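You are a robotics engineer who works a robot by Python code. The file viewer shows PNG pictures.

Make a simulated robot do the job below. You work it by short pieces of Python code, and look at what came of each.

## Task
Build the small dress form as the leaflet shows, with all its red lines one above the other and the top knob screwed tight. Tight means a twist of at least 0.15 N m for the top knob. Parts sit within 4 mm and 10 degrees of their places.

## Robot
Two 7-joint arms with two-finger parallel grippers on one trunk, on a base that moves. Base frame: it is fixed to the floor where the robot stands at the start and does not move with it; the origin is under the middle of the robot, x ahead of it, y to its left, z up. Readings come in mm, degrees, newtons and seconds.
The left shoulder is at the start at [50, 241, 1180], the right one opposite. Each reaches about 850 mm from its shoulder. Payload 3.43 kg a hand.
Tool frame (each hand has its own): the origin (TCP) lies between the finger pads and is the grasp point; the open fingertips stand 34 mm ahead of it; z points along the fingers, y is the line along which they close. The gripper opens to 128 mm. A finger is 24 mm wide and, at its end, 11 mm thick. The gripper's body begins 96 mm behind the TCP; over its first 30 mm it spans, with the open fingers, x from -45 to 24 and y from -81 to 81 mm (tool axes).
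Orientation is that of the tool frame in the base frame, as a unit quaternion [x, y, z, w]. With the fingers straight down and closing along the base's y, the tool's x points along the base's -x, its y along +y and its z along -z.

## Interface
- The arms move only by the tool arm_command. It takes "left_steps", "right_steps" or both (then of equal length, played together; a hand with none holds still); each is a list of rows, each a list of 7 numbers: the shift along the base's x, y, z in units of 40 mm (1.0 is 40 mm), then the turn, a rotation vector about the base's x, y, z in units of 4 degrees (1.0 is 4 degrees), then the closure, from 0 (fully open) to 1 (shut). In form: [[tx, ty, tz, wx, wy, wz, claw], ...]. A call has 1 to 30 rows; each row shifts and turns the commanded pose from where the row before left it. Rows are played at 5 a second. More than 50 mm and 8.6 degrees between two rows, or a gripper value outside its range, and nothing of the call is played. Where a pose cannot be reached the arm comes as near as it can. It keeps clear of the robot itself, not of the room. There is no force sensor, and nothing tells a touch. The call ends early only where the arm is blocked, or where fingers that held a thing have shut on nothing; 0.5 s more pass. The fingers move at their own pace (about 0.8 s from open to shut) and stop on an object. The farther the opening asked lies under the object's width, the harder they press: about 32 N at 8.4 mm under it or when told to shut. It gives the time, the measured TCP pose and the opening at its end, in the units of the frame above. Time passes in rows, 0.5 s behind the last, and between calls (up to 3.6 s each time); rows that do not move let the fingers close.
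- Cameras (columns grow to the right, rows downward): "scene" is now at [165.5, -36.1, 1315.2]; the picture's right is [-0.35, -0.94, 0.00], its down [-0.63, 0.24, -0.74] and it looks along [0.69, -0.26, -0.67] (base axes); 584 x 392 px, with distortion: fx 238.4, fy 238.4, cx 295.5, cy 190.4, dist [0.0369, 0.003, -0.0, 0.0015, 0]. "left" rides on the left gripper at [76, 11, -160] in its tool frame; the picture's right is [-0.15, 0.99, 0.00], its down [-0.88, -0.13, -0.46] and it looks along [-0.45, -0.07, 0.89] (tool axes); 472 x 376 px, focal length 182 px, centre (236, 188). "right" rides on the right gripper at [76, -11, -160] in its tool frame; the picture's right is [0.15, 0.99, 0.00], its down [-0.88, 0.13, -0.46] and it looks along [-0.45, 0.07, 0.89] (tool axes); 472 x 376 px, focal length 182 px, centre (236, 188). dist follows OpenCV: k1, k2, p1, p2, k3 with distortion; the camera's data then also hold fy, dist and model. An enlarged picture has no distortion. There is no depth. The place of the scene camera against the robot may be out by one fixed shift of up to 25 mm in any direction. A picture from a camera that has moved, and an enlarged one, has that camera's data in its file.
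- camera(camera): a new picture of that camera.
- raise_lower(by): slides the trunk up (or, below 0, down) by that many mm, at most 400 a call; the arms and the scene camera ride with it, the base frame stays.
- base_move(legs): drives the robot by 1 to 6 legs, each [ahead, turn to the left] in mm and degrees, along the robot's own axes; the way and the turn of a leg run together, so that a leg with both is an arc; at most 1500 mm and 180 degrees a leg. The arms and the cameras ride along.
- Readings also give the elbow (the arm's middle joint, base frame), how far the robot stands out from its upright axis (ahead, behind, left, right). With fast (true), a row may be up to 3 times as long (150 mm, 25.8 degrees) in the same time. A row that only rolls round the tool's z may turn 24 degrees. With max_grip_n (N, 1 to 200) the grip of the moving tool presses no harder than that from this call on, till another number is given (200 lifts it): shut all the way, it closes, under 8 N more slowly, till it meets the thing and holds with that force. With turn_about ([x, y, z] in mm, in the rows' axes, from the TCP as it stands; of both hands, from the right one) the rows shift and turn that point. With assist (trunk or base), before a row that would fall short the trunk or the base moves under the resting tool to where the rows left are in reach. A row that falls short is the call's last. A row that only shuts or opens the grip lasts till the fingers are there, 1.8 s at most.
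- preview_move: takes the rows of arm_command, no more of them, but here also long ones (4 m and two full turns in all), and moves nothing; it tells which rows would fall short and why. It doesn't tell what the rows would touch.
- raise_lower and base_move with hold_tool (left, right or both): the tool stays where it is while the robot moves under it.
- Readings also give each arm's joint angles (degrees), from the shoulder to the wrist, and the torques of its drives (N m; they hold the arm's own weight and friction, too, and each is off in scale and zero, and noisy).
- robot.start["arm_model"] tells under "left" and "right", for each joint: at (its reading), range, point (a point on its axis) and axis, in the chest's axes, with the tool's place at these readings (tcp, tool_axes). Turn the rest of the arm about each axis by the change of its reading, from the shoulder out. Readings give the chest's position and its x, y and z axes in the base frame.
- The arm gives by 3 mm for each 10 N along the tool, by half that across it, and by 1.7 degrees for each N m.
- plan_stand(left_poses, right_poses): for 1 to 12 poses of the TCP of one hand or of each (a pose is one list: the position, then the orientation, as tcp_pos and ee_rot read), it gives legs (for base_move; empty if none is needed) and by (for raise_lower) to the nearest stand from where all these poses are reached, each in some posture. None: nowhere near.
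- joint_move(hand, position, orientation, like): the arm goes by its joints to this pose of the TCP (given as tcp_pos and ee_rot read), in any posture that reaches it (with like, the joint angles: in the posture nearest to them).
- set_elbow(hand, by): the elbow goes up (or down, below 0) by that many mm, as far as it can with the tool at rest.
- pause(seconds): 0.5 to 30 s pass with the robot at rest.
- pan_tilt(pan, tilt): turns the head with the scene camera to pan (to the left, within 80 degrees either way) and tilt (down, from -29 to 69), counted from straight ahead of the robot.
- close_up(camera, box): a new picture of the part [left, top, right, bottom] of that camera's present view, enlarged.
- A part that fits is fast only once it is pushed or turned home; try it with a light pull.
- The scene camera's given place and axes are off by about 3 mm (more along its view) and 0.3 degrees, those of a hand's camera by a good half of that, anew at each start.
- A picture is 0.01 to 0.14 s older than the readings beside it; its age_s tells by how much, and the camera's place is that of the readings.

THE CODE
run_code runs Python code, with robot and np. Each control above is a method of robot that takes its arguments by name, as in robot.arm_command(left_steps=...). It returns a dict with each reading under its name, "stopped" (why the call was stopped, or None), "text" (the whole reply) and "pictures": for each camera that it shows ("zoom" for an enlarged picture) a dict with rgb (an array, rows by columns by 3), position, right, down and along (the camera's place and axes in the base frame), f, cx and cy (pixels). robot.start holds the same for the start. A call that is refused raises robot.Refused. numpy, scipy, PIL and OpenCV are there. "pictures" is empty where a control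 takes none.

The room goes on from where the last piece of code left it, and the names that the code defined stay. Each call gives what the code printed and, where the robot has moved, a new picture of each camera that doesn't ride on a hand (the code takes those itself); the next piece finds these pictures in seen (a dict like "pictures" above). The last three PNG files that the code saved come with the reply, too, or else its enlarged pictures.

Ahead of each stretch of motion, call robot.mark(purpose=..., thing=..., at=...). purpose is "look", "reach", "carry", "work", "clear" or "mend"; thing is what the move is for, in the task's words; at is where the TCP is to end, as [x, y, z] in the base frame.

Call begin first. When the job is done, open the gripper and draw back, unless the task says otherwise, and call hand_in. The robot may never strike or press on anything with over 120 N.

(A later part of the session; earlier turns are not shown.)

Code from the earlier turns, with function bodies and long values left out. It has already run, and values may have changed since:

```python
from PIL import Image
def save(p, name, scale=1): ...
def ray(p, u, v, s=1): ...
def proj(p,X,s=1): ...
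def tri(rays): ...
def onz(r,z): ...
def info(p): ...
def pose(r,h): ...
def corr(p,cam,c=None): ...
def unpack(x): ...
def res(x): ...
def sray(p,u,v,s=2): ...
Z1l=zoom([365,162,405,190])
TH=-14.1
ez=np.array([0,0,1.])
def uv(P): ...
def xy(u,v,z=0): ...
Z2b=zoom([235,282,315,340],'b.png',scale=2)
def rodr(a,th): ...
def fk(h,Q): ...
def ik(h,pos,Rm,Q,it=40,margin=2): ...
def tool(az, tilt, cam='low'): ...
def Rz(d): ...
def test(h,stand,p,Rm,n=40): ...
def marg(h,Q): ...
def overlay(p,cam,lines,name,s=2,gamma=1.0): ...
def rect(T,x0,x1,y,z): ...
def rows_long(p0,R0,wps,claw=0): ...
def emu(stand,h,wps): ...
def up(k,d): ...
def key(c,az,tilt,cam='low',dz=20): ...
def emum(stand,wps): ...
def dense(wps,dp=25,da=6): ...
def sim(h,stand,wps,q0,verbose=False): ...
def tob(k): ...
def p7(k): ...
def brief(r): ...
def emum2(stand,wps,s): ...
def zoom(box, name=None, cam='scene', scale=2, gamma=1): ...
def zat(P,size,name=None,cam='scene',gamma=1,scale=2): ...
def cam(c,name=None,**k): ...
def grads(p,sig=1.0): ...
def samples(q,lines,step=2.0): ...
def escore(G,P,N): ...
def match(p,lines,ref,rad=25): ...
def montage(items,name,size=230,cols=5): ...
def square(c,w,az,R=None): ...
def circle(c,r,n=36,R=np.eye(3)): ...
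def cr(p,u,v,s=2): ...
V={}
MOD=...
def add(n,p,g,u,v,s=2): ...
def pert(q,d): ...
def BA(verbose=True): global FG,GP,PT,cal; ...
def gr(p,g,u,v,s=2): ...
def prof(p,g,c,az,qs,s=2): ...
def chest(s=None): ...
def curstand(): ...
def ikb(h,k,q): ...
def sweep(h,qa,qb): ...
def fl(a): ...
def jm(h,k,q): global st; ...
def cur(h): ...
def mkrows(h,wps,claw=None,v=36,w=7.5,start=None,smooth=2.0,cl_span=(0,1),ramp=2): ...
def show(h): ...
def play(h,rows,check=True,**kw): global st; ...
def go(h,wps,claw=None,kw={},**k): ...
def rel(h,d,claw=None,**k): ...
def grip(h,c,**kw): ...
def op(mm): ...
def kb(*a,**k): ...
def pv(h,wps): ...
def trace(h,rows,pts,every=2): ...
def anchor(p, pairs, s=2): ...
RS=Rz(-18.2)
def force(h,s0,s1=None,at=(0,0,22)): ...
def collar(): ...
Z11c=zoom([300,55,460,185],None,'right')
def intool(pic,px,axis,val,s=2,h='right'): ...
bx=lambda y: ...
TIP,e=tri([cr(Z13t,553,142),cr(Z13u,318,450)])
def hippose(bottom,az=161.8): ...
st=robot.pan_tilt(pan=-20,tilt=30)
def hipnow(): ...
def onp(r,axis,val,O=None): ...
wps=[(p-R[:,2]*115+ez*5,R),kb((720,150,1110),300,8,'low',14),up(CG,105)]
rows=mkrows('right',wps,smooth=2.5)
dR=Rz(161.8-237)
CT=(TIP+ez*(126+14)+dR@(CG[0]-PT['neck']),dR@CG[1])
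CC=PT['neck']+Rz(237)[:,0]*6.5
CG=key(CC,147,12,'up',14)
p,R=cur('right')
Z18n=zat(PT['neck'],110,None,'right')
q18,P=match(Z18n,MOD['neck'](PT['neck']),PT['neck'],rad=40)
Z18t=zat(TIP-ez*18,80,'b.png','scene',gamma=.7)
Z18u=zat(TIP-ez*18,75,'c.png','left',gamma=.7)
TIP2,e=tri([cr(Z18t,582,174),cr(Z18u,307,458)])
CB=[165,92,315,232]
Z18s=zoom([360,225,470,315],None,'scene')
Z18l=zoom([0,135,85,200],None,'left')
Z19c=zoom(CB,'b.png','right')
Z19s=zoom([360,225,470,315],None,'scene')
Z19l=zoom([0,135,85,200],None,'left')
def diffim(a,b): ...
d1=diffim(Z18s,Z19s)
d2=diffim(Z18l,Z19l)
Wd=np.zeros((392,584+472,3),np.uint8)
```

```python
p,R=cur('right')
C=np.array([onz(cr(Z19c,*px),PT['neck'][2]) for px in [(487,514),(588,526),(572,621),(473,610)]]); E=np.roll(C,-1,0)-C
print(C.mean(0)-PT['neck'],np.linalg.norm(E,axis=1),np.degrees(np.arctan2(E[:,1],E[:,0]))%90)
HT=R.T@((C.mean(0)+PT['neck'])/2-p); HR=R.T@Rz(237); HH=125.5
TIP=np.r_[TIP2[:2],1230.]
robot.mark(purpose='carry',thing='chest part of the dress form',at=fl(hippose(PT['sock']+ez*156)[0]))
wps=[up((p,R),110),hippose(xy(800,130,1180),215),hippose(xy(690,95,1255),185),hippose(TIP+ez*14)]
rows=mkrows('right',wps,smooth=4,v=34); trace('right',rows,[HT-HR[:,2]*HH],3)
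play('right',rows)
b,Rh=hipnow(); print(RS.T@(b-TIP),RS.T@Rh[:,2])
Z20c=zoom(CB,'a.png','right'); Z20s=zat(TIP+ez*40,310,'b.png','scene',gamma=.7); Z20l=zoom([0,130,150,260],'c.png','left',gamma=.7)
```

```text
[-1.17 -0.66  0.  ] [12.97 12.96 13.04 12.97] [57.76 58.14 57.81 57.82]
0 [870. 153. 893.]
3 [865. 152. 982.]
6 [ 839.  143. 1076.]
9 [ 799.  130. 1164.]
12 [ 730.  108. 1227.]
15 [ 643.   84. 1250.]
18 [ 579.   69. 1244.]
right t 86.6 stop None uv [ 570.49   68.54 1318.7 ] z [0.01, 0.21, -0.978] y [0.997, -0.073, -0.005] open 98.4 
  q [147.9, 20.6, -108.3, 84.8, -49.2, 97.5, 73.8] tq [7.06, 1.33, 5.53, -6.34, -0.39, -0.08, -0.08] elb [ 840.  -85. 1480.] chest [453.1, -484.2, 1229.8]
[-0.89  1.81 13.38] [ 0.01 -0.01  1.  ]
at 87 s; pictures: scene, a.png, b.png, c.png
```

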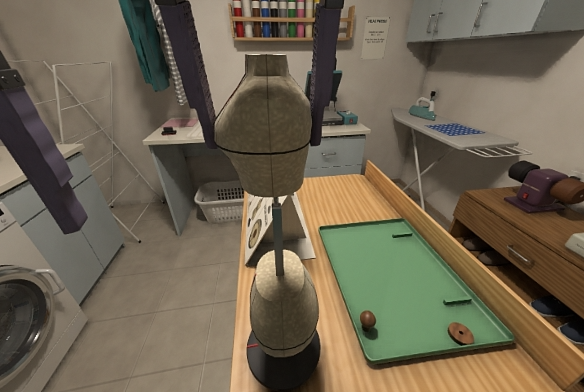

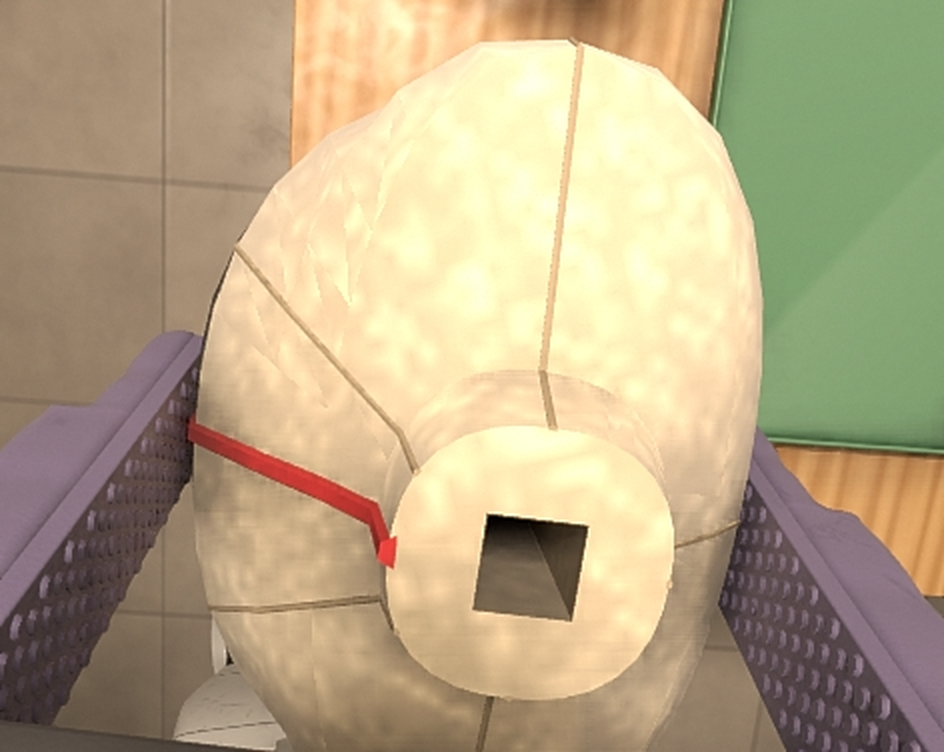

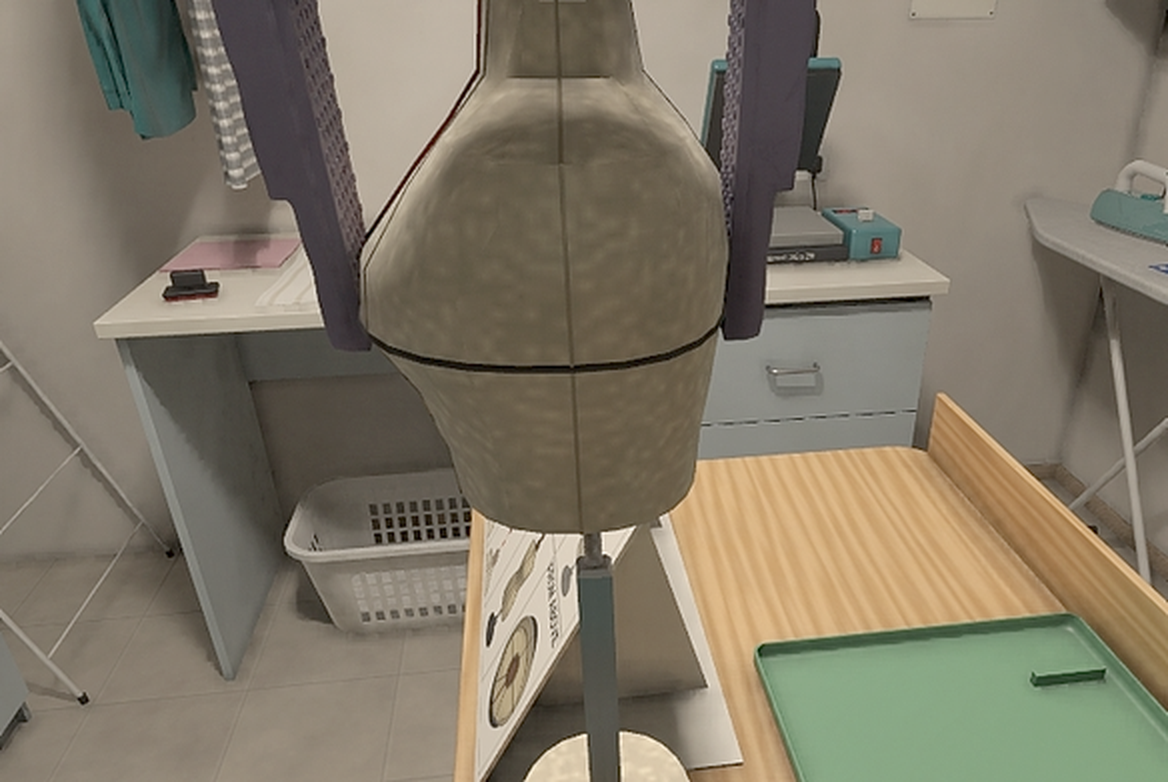

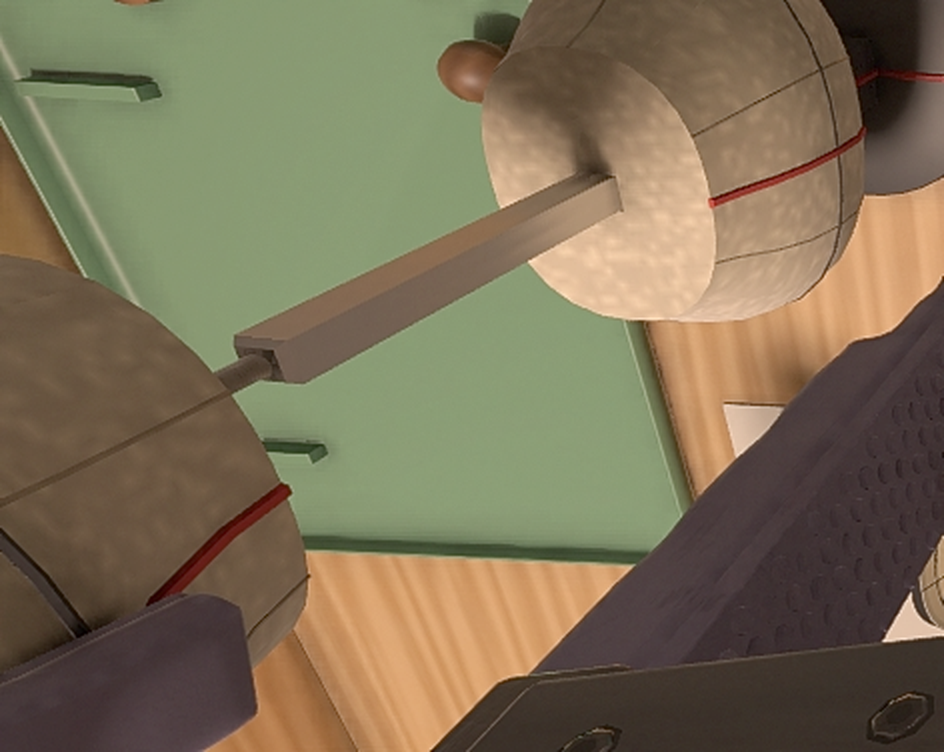

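```python
print('stud scene',onp(cr(Z20s,593,540),1,0),'seam bot',onp(cr(Z20s,581,533),1,-49.7),'band',onp(cr(Z20s,573,369),1,-61),'neck',onp(cr(Z20s,558,10),1,-20))
print('stud left',onp(cr(Z20l,225,381),0,0),'red',onp(cr(Z20l,288,491),0,-37.2))
z=onp(cr(Z20l,288,491),0,-37.2)[2]
print([onp(cr(Z20l,*px),2,z) for px in [(229,392),(309,576)]])
print('hip top red',onp(cr(Z20l,712,203),0,-36.5),[onp(cr(Z20l,*px),2,-150) for px in [(693,135),(715,263),(622,210)]])
```

```text
stud scene [  0.78   0.   -12.44] seam bot [ -1.53 -49.7   20.81] band [ -0.71 -61.    70.12] neck [ -0.23 -20.   138.56]
stud left [  0.    -0.69 -17.51] red [-37.2    4.78  11.4 ]
[array([-33.66, -18.91,  11.4 ]), array([-34.08,  28.  ,  11.4 ])]
hip top red [ -36.5     0.19 -151.43] [array([ -34.84,  -24.22, -150.  ]), array([ -34.9 ,   22.41, -150.  ]), array([  -6.14,    6.04, -150.  ])]
at 87 s; pictures: none, as the robot has not moved
```

```python
sA=st; b,Rh=hipnow(); b2=b+RS@np.array([2.0,-3.2,0])
go('right',[hippose(b2-ez*7,161.4),hippose(b2-ez*28,161.4)],v=8,smooth=0,ramp=1); F_=force('right',sA); print('F',F_,RS.T@(hipnow()[0]-TIP))
Z21s=zat(TIP-ez*25,170,'b.png','scene',gamma=.7); Z21l=zoom([0,130,150,260],'c.png','left',gamma=.7)
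```

```text
right t 88.1 stop None uv [ 570.98   63.72 1291.2 ] z [0.023, 0.201, -0.979] y [0.997, -0.073, 0.009] open 98.4 
  q [146.7, 21.6, -108.8, 89.8, -50.1, 94.6, 76.4] tq [7.7, 1.05, 5.68, -6.77, -0.33, 0.02, -0.01] elb [ 846.  -80. 1470.] chest [453.3, -484.4, 1229.9]
F [-0.22  0.58 -1.39] [  1.01  -3.56 -14.03]
at 88 s; pictures: scene, b.png, c.png
```

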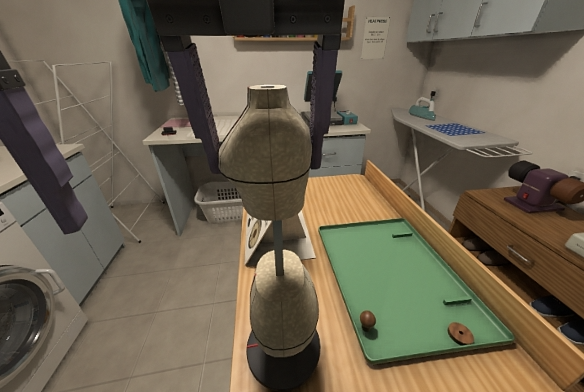

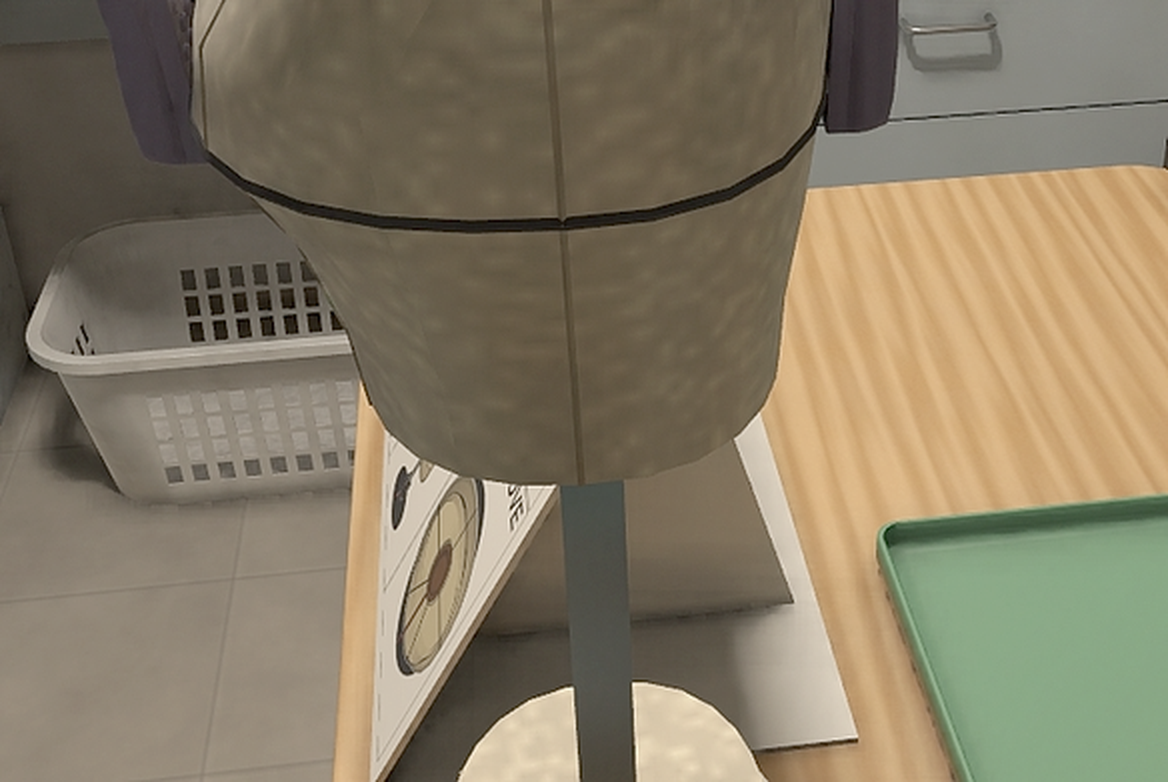

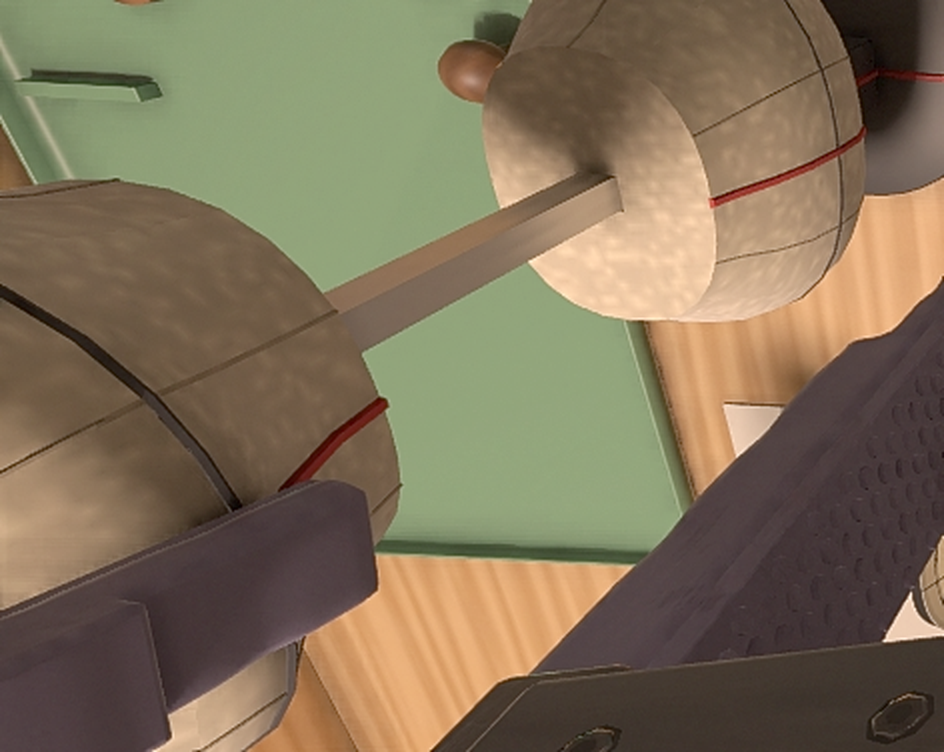

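```python
pl=(onp(cr(Z21s,561,490),1,6)+onp(cr(Z21s,623,490),1,-6))/2; sb=onp(cr(Z21s,581,484),1,-49.7); rd=onp(cr(Z21l,385,404),0,-36.5)
P,e=tri([cr(Z21s,581,484),cr(Z21l,120,180)]); print(pl,sb,rd,RS.T@(P-TIP),e)
du=pl[0]-sb[0]; dv=-(rd[1]-0.3); print(du,dv)
assert abs(du)<2.5 and abs(dv)<2.5
sA=st; p,R=cur('right'); d=RS@np.array([du,dv,0])
go('right',[(p+d-ez*5,R),(p+d-ez*19,R)],v=6,smooth=0,ramp=1); F_=force('right',sA); print('F',F_,RS.T@(hipnow()[0]-TIP))
assert F_[2]<3
sA=st; dz=hipnow()[0][2]-(924.7+60+96)
rel('right',RS@np.array([0.3,0.3,-(dz-1)]),v=18); F_=force('right',sA); print('F',F_,RS.T@(hipnow()[0]-TIP))
Z22c=zoom(CB,'a.png','right'); Z22l=zoom([0,110,180,250],'b.png','left',gamma=.7)
```

```text
[  0.47   0.   -47.37] [ -0.25 -49.7   -8.27] [-36.5   -0.35 -15.47] [ -1.13 -50.11 -10.54] [2.23, 2.23]
0.7210440858742624 0.650358419064861
right t 89.3 stop None uv [ 572.8    65.52 1272.5 ] z [0.023, 0.201, -0.979] y [0.997, -0.073, 0.009] open 98.4 
  q [145.6, 22.9, -109.5, 93.3, -51.4, 92.0, 77.9] tq [7.51, 0.88, 5.63, -6.8, -0.4, 0.03, -0.04] elb [ 853.  -75. 1467.] chest [453.2, -484.2, 1229.9]
F [-0.06 -0.3   0.33] [  2.7   -1.63 -32.73]
right t 91.6 stop None uv [ 571.05   65.9  1157.2 ] z [0.023, 0.201, -0.979] y [0.997, -0.073, 0.009] open 98.4 
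  q [138.9, 24.5, -115.7, 108.6, -60.3, 76.7, 86.9] tq [7.31, 0.38, 5.64, -5.59, -0.47, 0.0, 0.01] elb [ 855.  -46. 1445.] chest [453.1, -483.0, 1228.5]
F [ 0.1  -0.14  1.4 ] [   0.93   -1.37 -148.03]
at 92 s; pictures: scene, a.png, b.png
```

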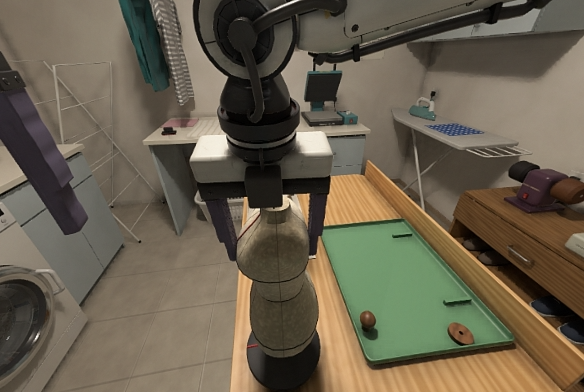

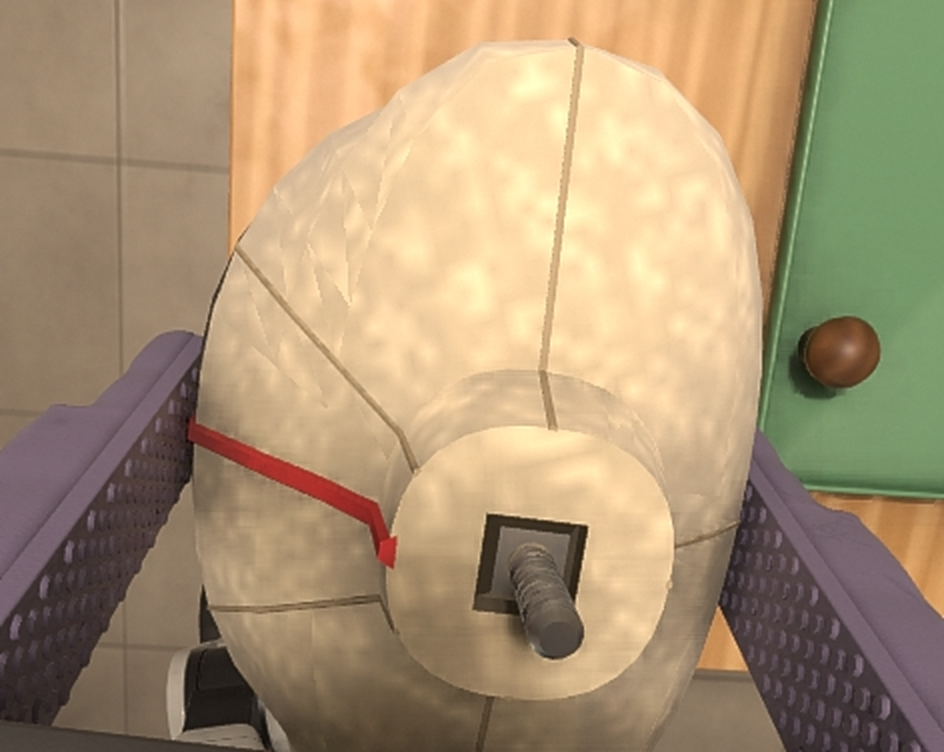

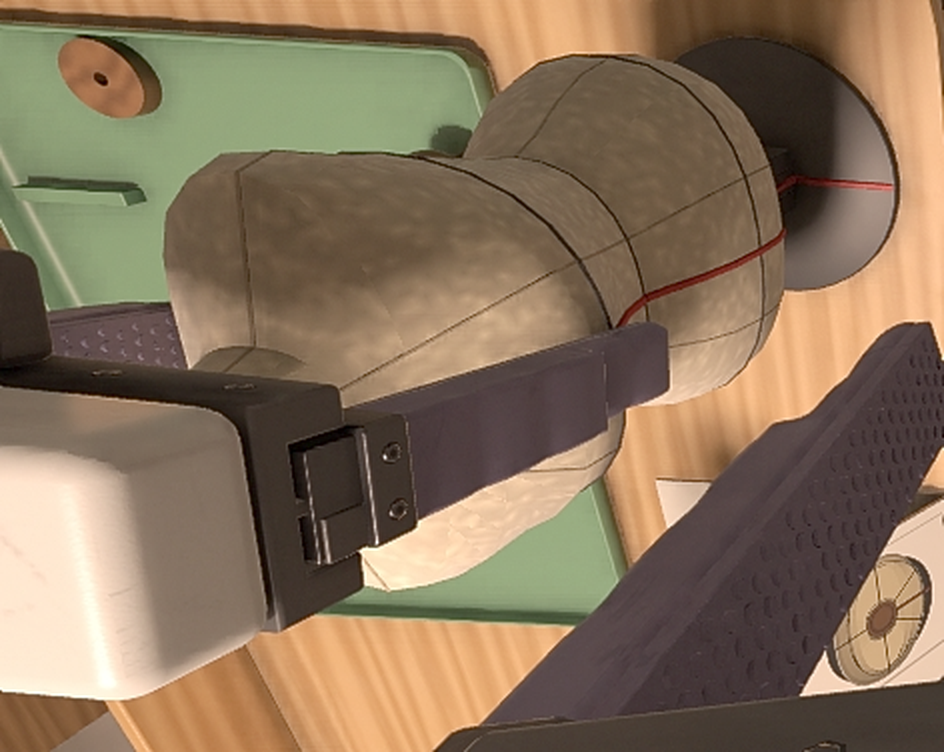

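```python
play('right',[[0,0,-3/40,0,0,0,1.0]]); print('F',force('right',sA),RS.T@(hipnow()[0]-TIP))
p,R=cur('right')
robot.mark(purpose='clear',thing='chest part of the dress form',at=fl(p+ez*125))
play('right',[[0,0,2/40,0,0,0,1.0],[0,0,0,0,0,0,op(122)]])
# cap thickness from the earlier side view
o,d=gr(Z2b,'S2',909,578); hd=d[:2]/np.linalg.norm(d[:2]); t=((PT['cap'][:2]-o[:2])@hd-20)/np.linalg.norm(d[:2]); zb=(o+d*t)[2]
o,d=gr(Z2b,'S2',909,538); t=((PT['cap'][:2]-o[:2])@hd-20)/np.linalg.norm(d[:2]); print('thick',(o+d*t)[2]-zb)
CAPG=key(PT['cap'],268+TH,0,'low',24.5)
p,R=cur('right')
wps=[up((p,R),135),kb((720,62,1245),268,0,'low',34),up(CAPG,130),up(CAPG,40)]
rows=mkrows('right',wps,claw=op(62),smooth=2,cl_span=(.4,.8)); trace('right',rows,[[0,-70,34],[0,70,34]],2); print(robot.preview_move(right_steps=rows)['text'])
print(pv('right',wps+[CAPG,up(CAPG,100),kb((700,60,1245),268,0,'low',34),key(TIP+ez*10,268+TH,0,'low',34)]))
```

```text
right t 92.1 stop None uv [ 572.29   66.73 1154.4 ] z [0.022, 0.202, -0.979] y [0.997, -0.073, 0.007] open 98.4 
  q [138.7, 24.5, -115.9, 108.8, -60.6, 76.3, 87.1] tq [7.07, 0.53, 5.45, -4.8, -0.08, 0.19, -0.01] elb [ 855.  -46. 1445.] chest [453.0, -483.1, 1228.5]
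F [-0.53  1.44  1.87] [   1.98   -0.37 -150.84]
right t 92.9 stop None uv [ 571.75   65.56 1156.9 ] z [0.022, 0.202, -0.979] y [0.997, -0.073, 0.007] open 121.7 
  q [138.8, 24.6, -115.8, 108.9, -60.5, 76.4, 87.2] tq [7.25, 0.12, 5.68, -5.95, -0.28, 0.05, -0.05] elb [ 855.  -46. 1445.] chest [453.1, -483.1, 1228.5]
thick 9.731617080407204
0 [ 503.   78. 1135.] [ 642.   67. 1136.]
2 [ 503.   78. 1195.] [ 642.   67. 1196.]
4 [ 517.   76. 1252.] [ 656.   67. 1253.]
6 [ 583.   70. 1251.] [ 723.   63. 1251.]
8 [ 650.   64. 1237.] [ 790.   59. 1237.]
10 [ 700.   58. 1188.] [ 840.   53. 1188.]
12 [ 747.   53. 1134.] [ 887.   48. 1134.]
14 [ 795.   47. 1080.] [ 934.   42. 1080.]
16 [ 840.   41. 1025.] [ 980.   36. 1025.]
18 [854.  40. 959.] [993.  35. 959.]
20 [854.  40. 923.] [993.  35. 923.]
every row is in reach
every row is in reach
at 93 s; pictures: scene
```

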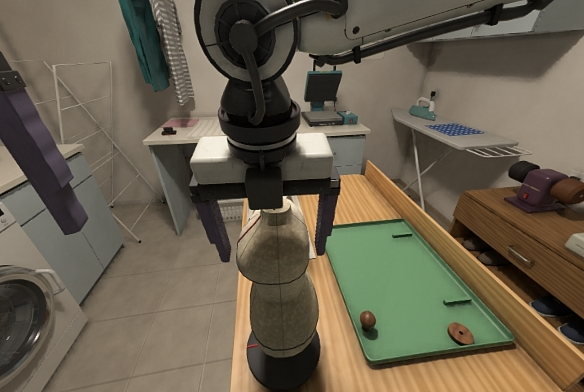

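```python
robot.mark(purpose='reach',thing='neck cap',at=fl(CAPG[0]))
play('right',rows)
Z23c=zat(PT['cap'],110,'a.png','right'); 
def fitcirc(p,c,r0s,rad=24,extra=None):
    best=None
    for r in r0s:
        L=[circle(c,r)]+([circle(c,extra*r/20)] if extra else [])
        q,P=match(p,L,c,rad=rad); qq=corr(p,p['cam']); P0,N=samples(qq,L); sc=escore(grads(p),P,N)
        if best is None or sc>best[0]: best=(sc,r,q,P)
    return best
sc,r_,q,P=fitcirc(Z23c,PT['cap'],np.arange(19.6,20.5,.1),extra=3.4); print(r_,uv(onz(cr(Z23c,*q,1),PT['cap'][2])),uv(PT['cap']))
Z23t=zat(TIP-ez*15,80,'b.png','scene',gamma=.8); Z23u=zat(TIP-ez*15,75,'c.png','left',gamma=.8)
```

```text
right t 97.5 stop None uv [925.21  36.39 955.6 ] z [0.002, -0.001, -1.0] y [0.999, -0.036, 0.002] open 61.5 
  q [120.8, 96.9, -126.3, 121.5, -96.1, 87.0, 39.1] tq [3.39, -3.82, 7.57, 1.28, -0.07, 0.03, 0.04] elb [1089. -216. 1210.] chest [453.1, -483.2, 1229.0]
20.30000000000001 [922.45  37.3  892.09] [923.53  37.08 892.09]
at 98 s; pictures: scene, a.png, b.png, c.png
```

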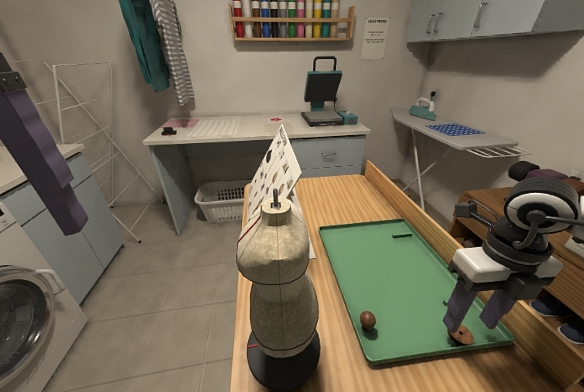

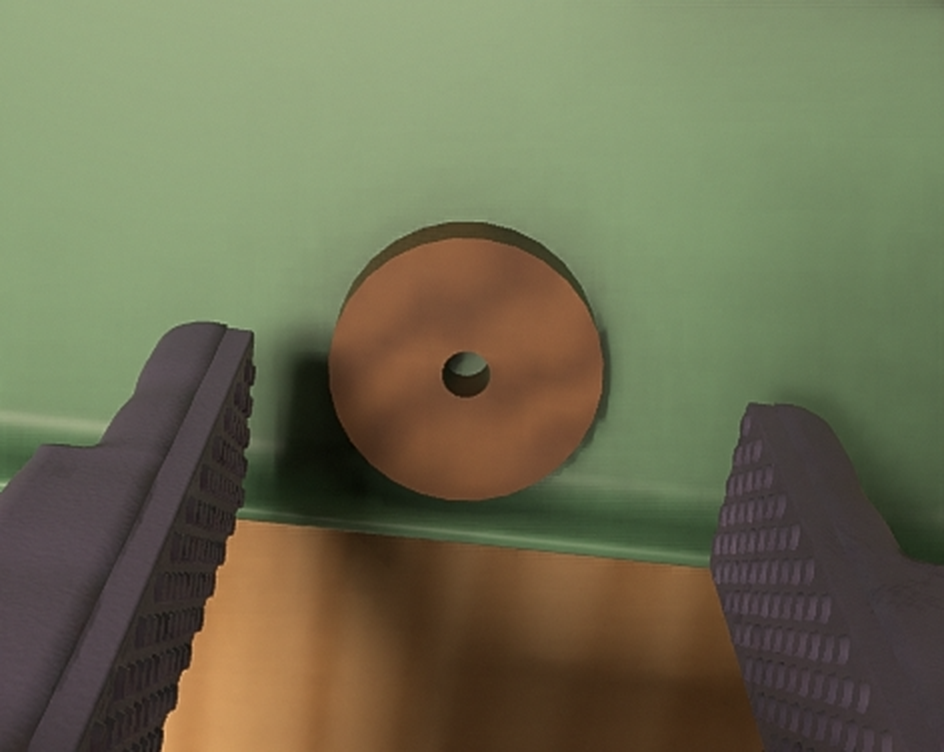

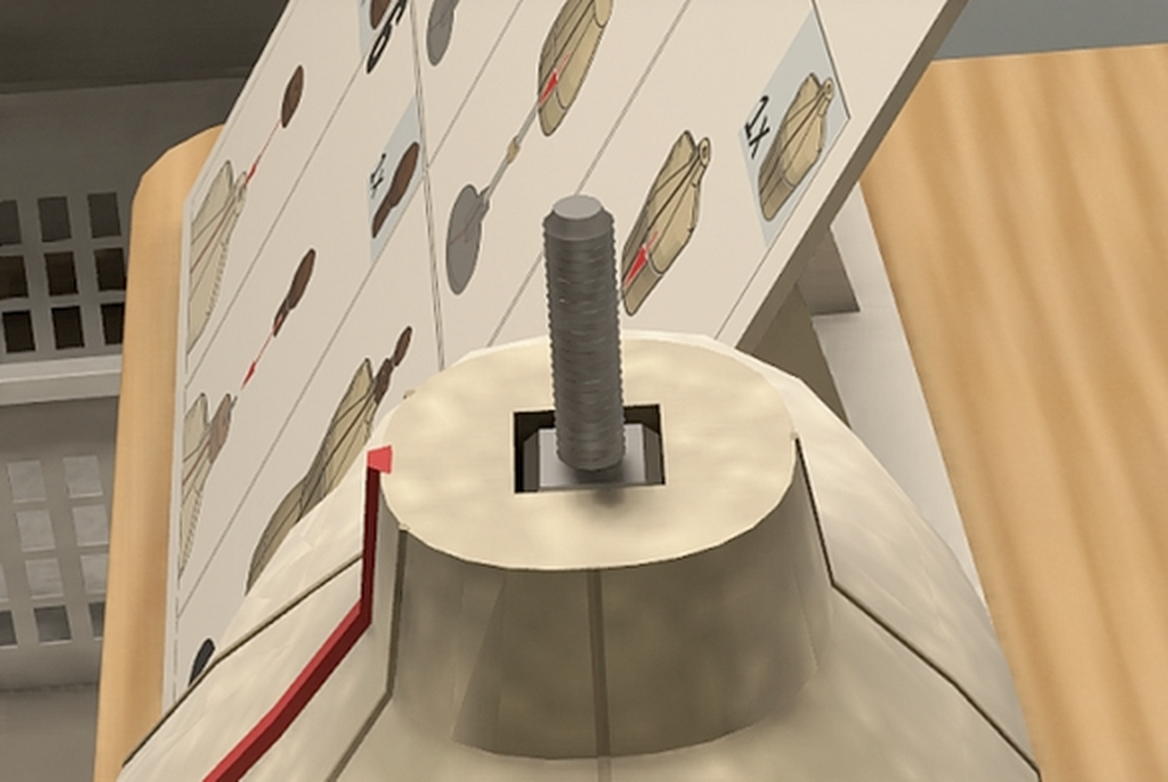

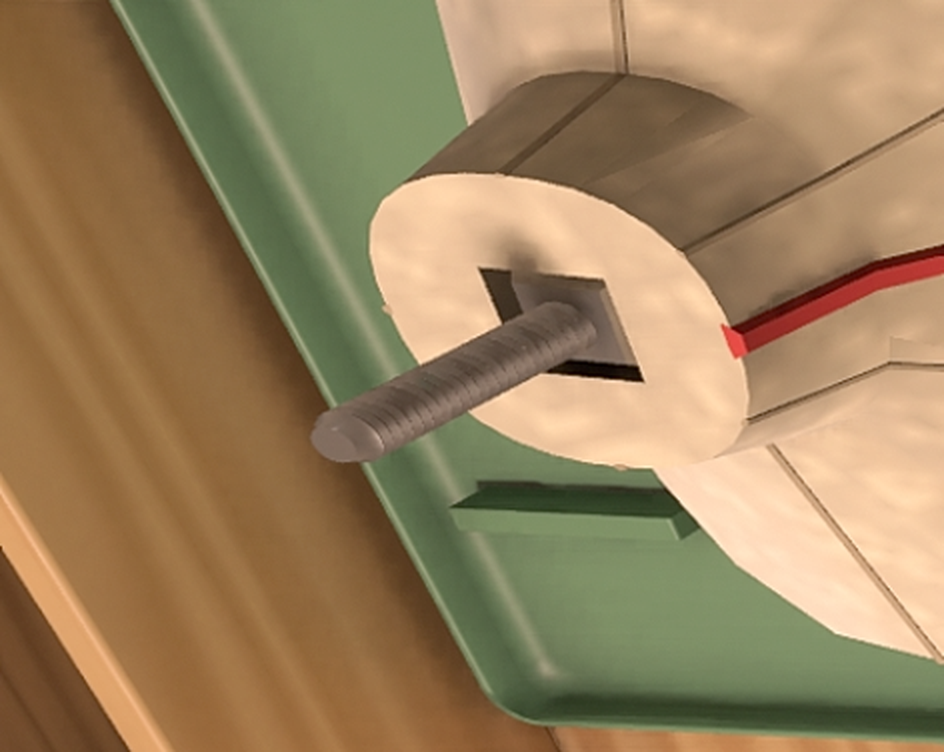

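```python
TIP3,e=tri([cr(Z23t,577,207),cr(Z23u,335,442)]); print('tip',uv(TIP3),e,uv(TIP))
NK,e=tri([cr(Z23t,588.5,448),cr(Z23u,562,324)]); print('neck',uv(NK),e)
sA=st
go('right',[(xy(922.8,37.4,917.2),CAPG[1])],v=14); print(force('right',sA))
grip('right',1.0)
Z24c=zoom([195,135,280,203],'a.png','right')
sc,r_,q,P=fitcirc(Z24c,PT['cap'],np.arange(19.8,20.9,.1),rad=30,extra=3.4); p,R=cur('right'); print(r_,R.T@(onz(cr(Z24c,*q,1),PT['cap'][2])-p))
```

```text
tip [ 578.11   69.19 1231.01] [1.94, 1.94] [ 578.56   69.25 1230.  ]
neck [ 577.87   69.02 1207.24] [2.0, 2.0]
right t 98.8 stop None uv [921.76  38.21 917.1 ] z [0.001, 0.002, -1.0] y [0.999, -0.036, 0.001] open 61.5 
  q [116.0, 94.6, -130.0, 120.1, -99.0, 78.9, 40.4] tq [3.17, -3.14, 6.99, 1.1, -0.1, -0.06, -0.05] elb [1091. -206. 1215.] chest [453.0, -483.0, 1229.0]
[ 0.05 -0.34  2.25]
right t 100.0 stop None uv [921.67  38.18 917.5 ] z [-0.0, 0.003, -1.0] y [0.999, -0.038, -0.0] open 39.0 
  q [116.0, 94.7, -129.9, 120.2, -99.0, 78.9, 40.3] tq [3.16, -3.33, 7.24, 1.2, -0.04, -0.01, -0.02] elb [1088. -207. 1215.] chest [453.1, -483.1, 1228.9]
20.300000000000008 [-1.2   1.07 25.41]
at 100 s; pictures: scene, a.png
```

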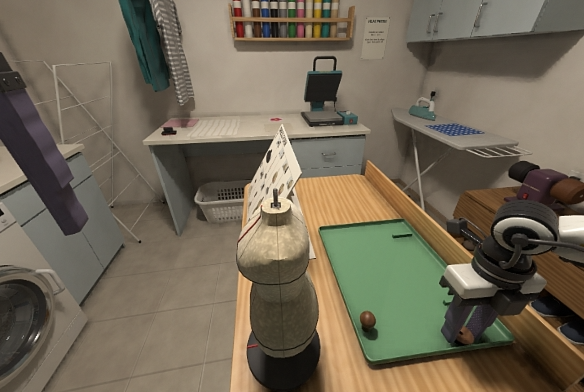

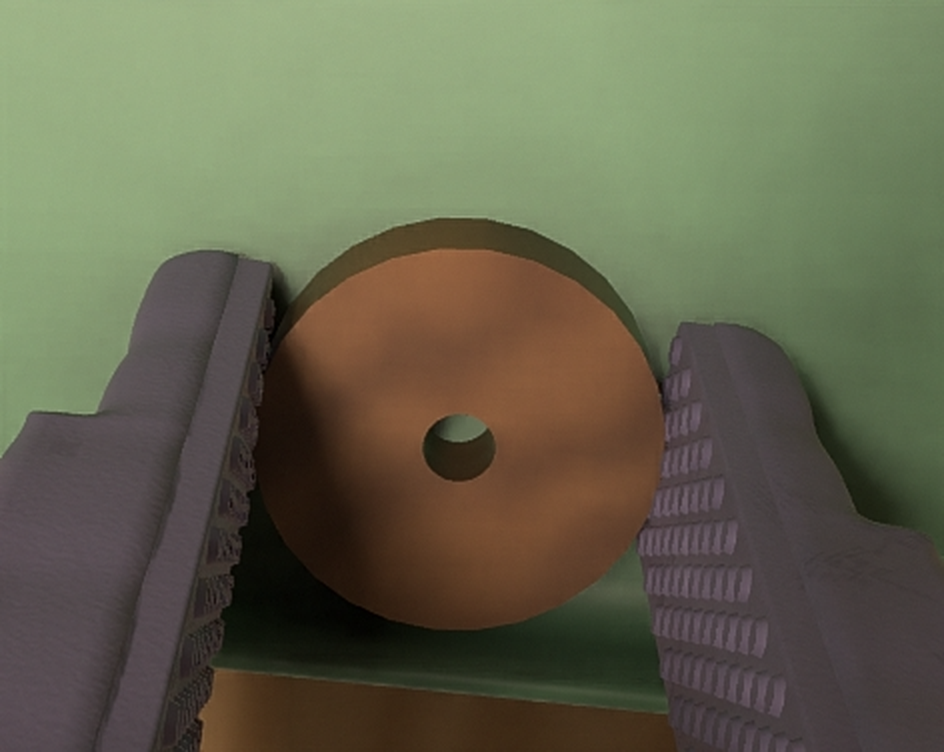

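```python
CAPT=np.array([-1.0,0.6,25.2]); p,R=cur('right'); RC=R.copy()
TIP=np.r_[TIP3[:2],1230.3]
def cappose(bottom): return bottom+ez*10-RC@CAPT,RC
robot.mark(purpose='carry',thing='neck cap',at=fl(cappose(TIP-ez*24)[0]))
wps=[up((p,R),60),cappose(xy(790,70,1130)),cappose(xy(670,72,1255)),cappose(TIP+ez*10)]
rows=mkrows('right',wps,smooth=3); trace('right',rows,[[0,-35,35]],2)
play('right',rows)
Z25c=zoom([195,120,280,203],'a.png','right'); Z25s=zat(TIP,100,'b.png','scene',gamma=.8); Z25l=zat(TIP,100,'c.png','left',gamma=.8)
p,R=cur('right'); print(uv(p+R@CAPT-TIP))
```

```text
0 [887.  40. 894.]
2 [876.  42. 949.]
4 [ 841.   51. 1007.]
6 [ 802.   61. 1063.]
8 [ 761.   70. 1119.]
10 [ 715.   73. 1171.]
12 [ 667.   74. 1221.]
14 [ 610.   73. 1248.]
16 [ 554.   72. 1242.]
17 [ 543.   72. 1241.]
right t 104.2 stop None uv [ 578.3   70.3 1274.1] z [-0.0, 0.003, -1.0] y [0.999, -0.038, -0.0] open 39.0 
  q [133.7, 24.2, -98.9, 83.9, -51.4, 103.4, 74.5] tq [7.93, 0.44, 6.34, -4.61, -0.02, 0.04, -0.05] elb [ 850.  -33. 1431.] chest [453.2, -483.1, 1228.6]
[ 0.74  0.16 18.6 ]
at 104 s; pictures: scene, a.png, b.png, c.png
```

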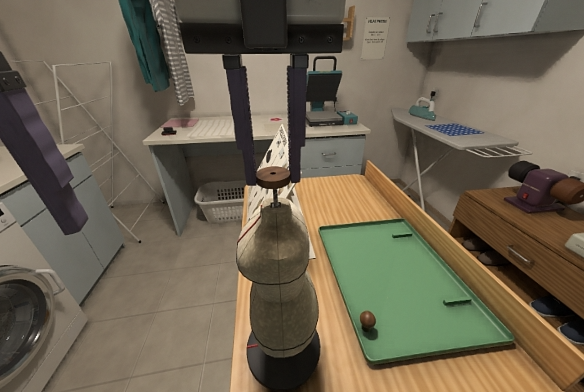

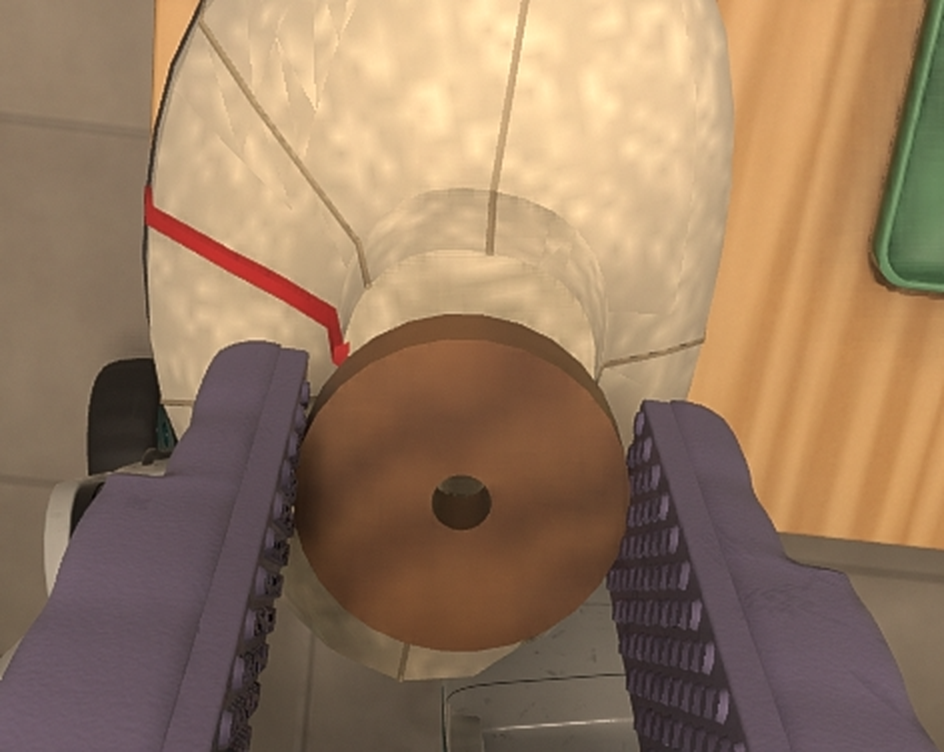

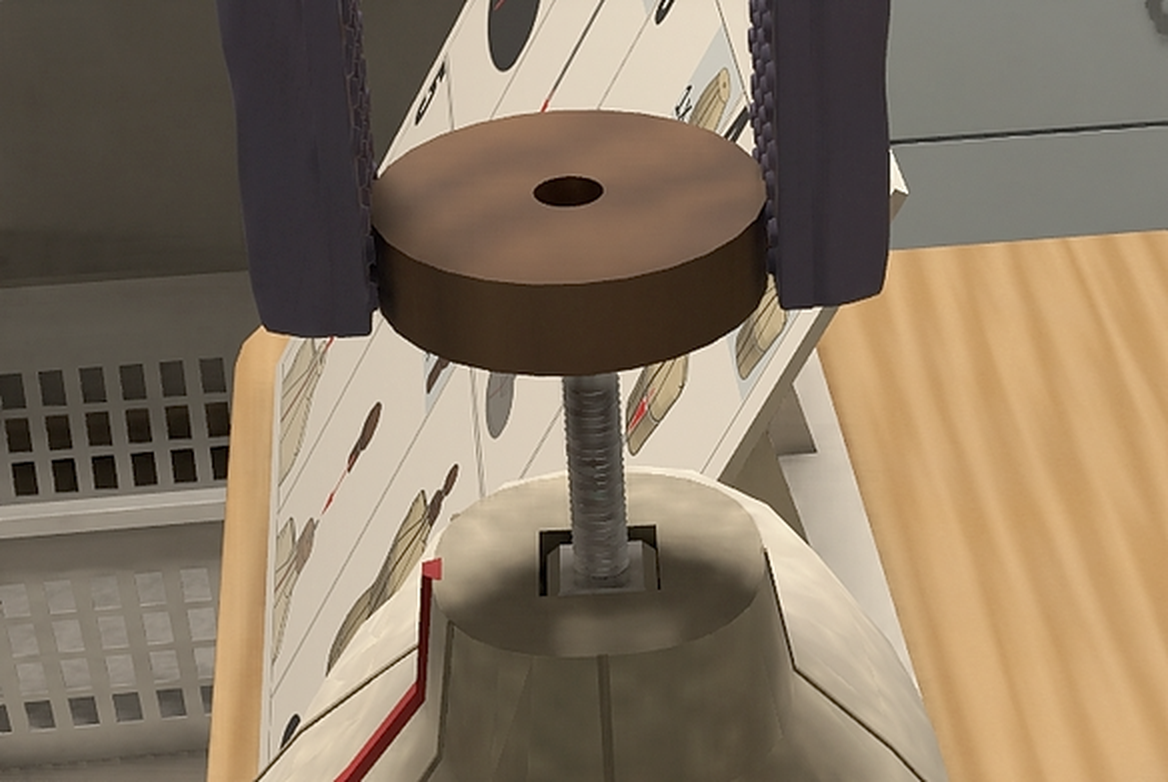

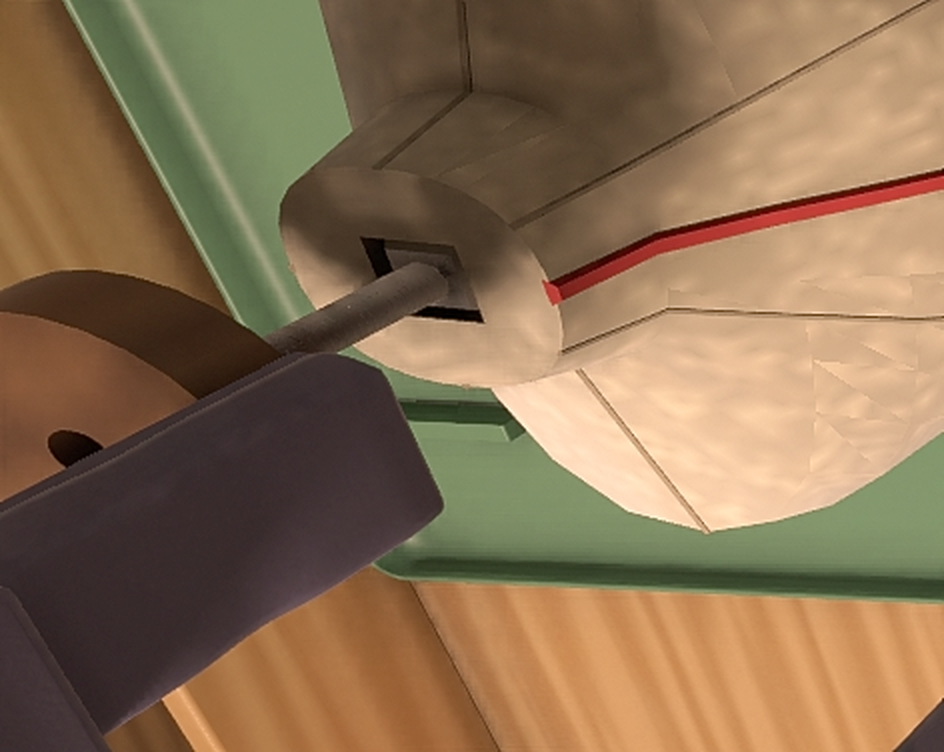

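```python
As=anchor(Z25s,[(NK,(599,560))]); Al=anchor(Z25l,[(NK,(422,280))])
RED,e=tri([ray(As,432,568,2),ray(Al,551,293,2)]); print(uv(RED-NK),e)
Ar=anchor(Z25c,[(RED,(339,356))])
P1,e=tri([ray(As,568,191,2),ray(Al,78,450,2)]); print(uv(P1-TIP3),e)
P2,e=tri([ray(As,568,191,2),ray(Al,78,450,2),ray(Ar,461.5,502.5,2)]); print(uv(P2-TIP3),e)
d=TIP3-P2; gap=-d[2]-10; d[2]=0; assert np.linalg.norm(d)<3
sA=st; p,R=cur('right')
go('right',[(p+d-ez*(gap-3),R),(p+d-ez*(gap+6),R)],v=4,smooth=0,ramp=1); F_=force('right',sA); print('F',F_)
Z26c=zoom([195,120,280,203],'a.png','right',scale=1); Z26s=zat(TIP,100,'b.png','scene',gamma=.8,scale=1)
```

```text
[-17.82   1.18   0.07] [0.08, 0.08]
[-1.24 -1.45 21.  ] [0.08, 0.08]
[-0.74 -0.82 20.57] [0.47, 0.35, 0.4]
right t 105.5 stop None uv [ 578.18   70.37 1259.  ] z [-0.0, 0.003, -1.0] y [0.999, -0.038, -0.0] open 39.0 
  q [132.6, 25.3, -99.5, 86.6, -52.3, 101.5, 75.3] tq [8.34, 0.51, 6.31, -4.56, -0.01, 0.0, 0.03] elb [ 851.  -32. 1424.] chest [453.1, -483.1, 1228.6]
F [ 0.1 -0.  -0.5]
at 106 s; pictures: scene, a.png, b.png
```

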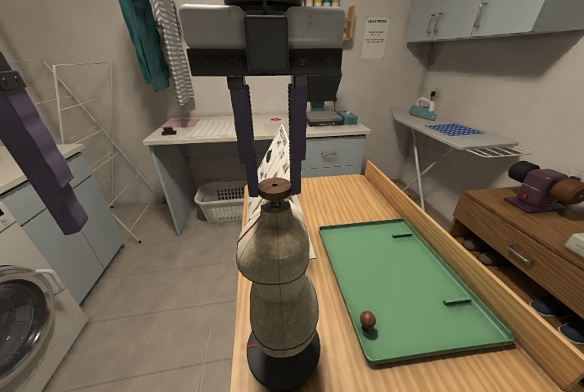

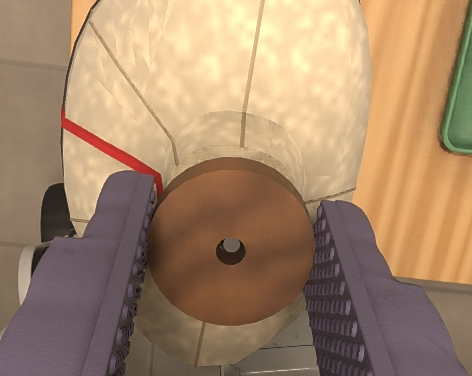

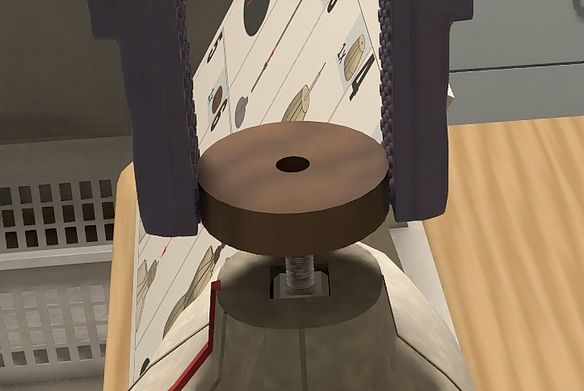

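```python
sA=st; rel('right',[0,0,-20],v=7,ramp=1); print('F',force('right',sA))
Z27s=zat(TIP-ez*10,100,'a.png','scene',gamma=.8)
# knob outline
KN=PT['ball'].copy()
overlay(Z1l,'scene',[circle(np.r_[KN[:2],z],r) for z,r in [(882,8),(911,13.5)]],'b.png',gamma=.6)
overlay(V['knob','scene'],'scene',[circle(np.r_[KN[:2],z],r) for z,r in [(882,8),(911,13.5)]],'c.png',gamma=.6)
```

```text
right t 106.7 stop None uv [ 578.01   69.81 1240.4 ] z [-0.0, 0.003, -1.0] y [0.999, -0.038, -0.0] open 39.0 
  q [132.1, 26.0, -101.3, 89.5, -52.7, 98.5, 75.9] tq [7.51, -0.33, 5.53, -4.05, -0.09, 0.0, 0.07] elb [ 862.  -27. 1420.] chest [453.0, -483.3, 1228.5]
F [ 0.03 -0.22  2.87]
at 107 s; pictures: scene, a.png, b.png, c.png
```

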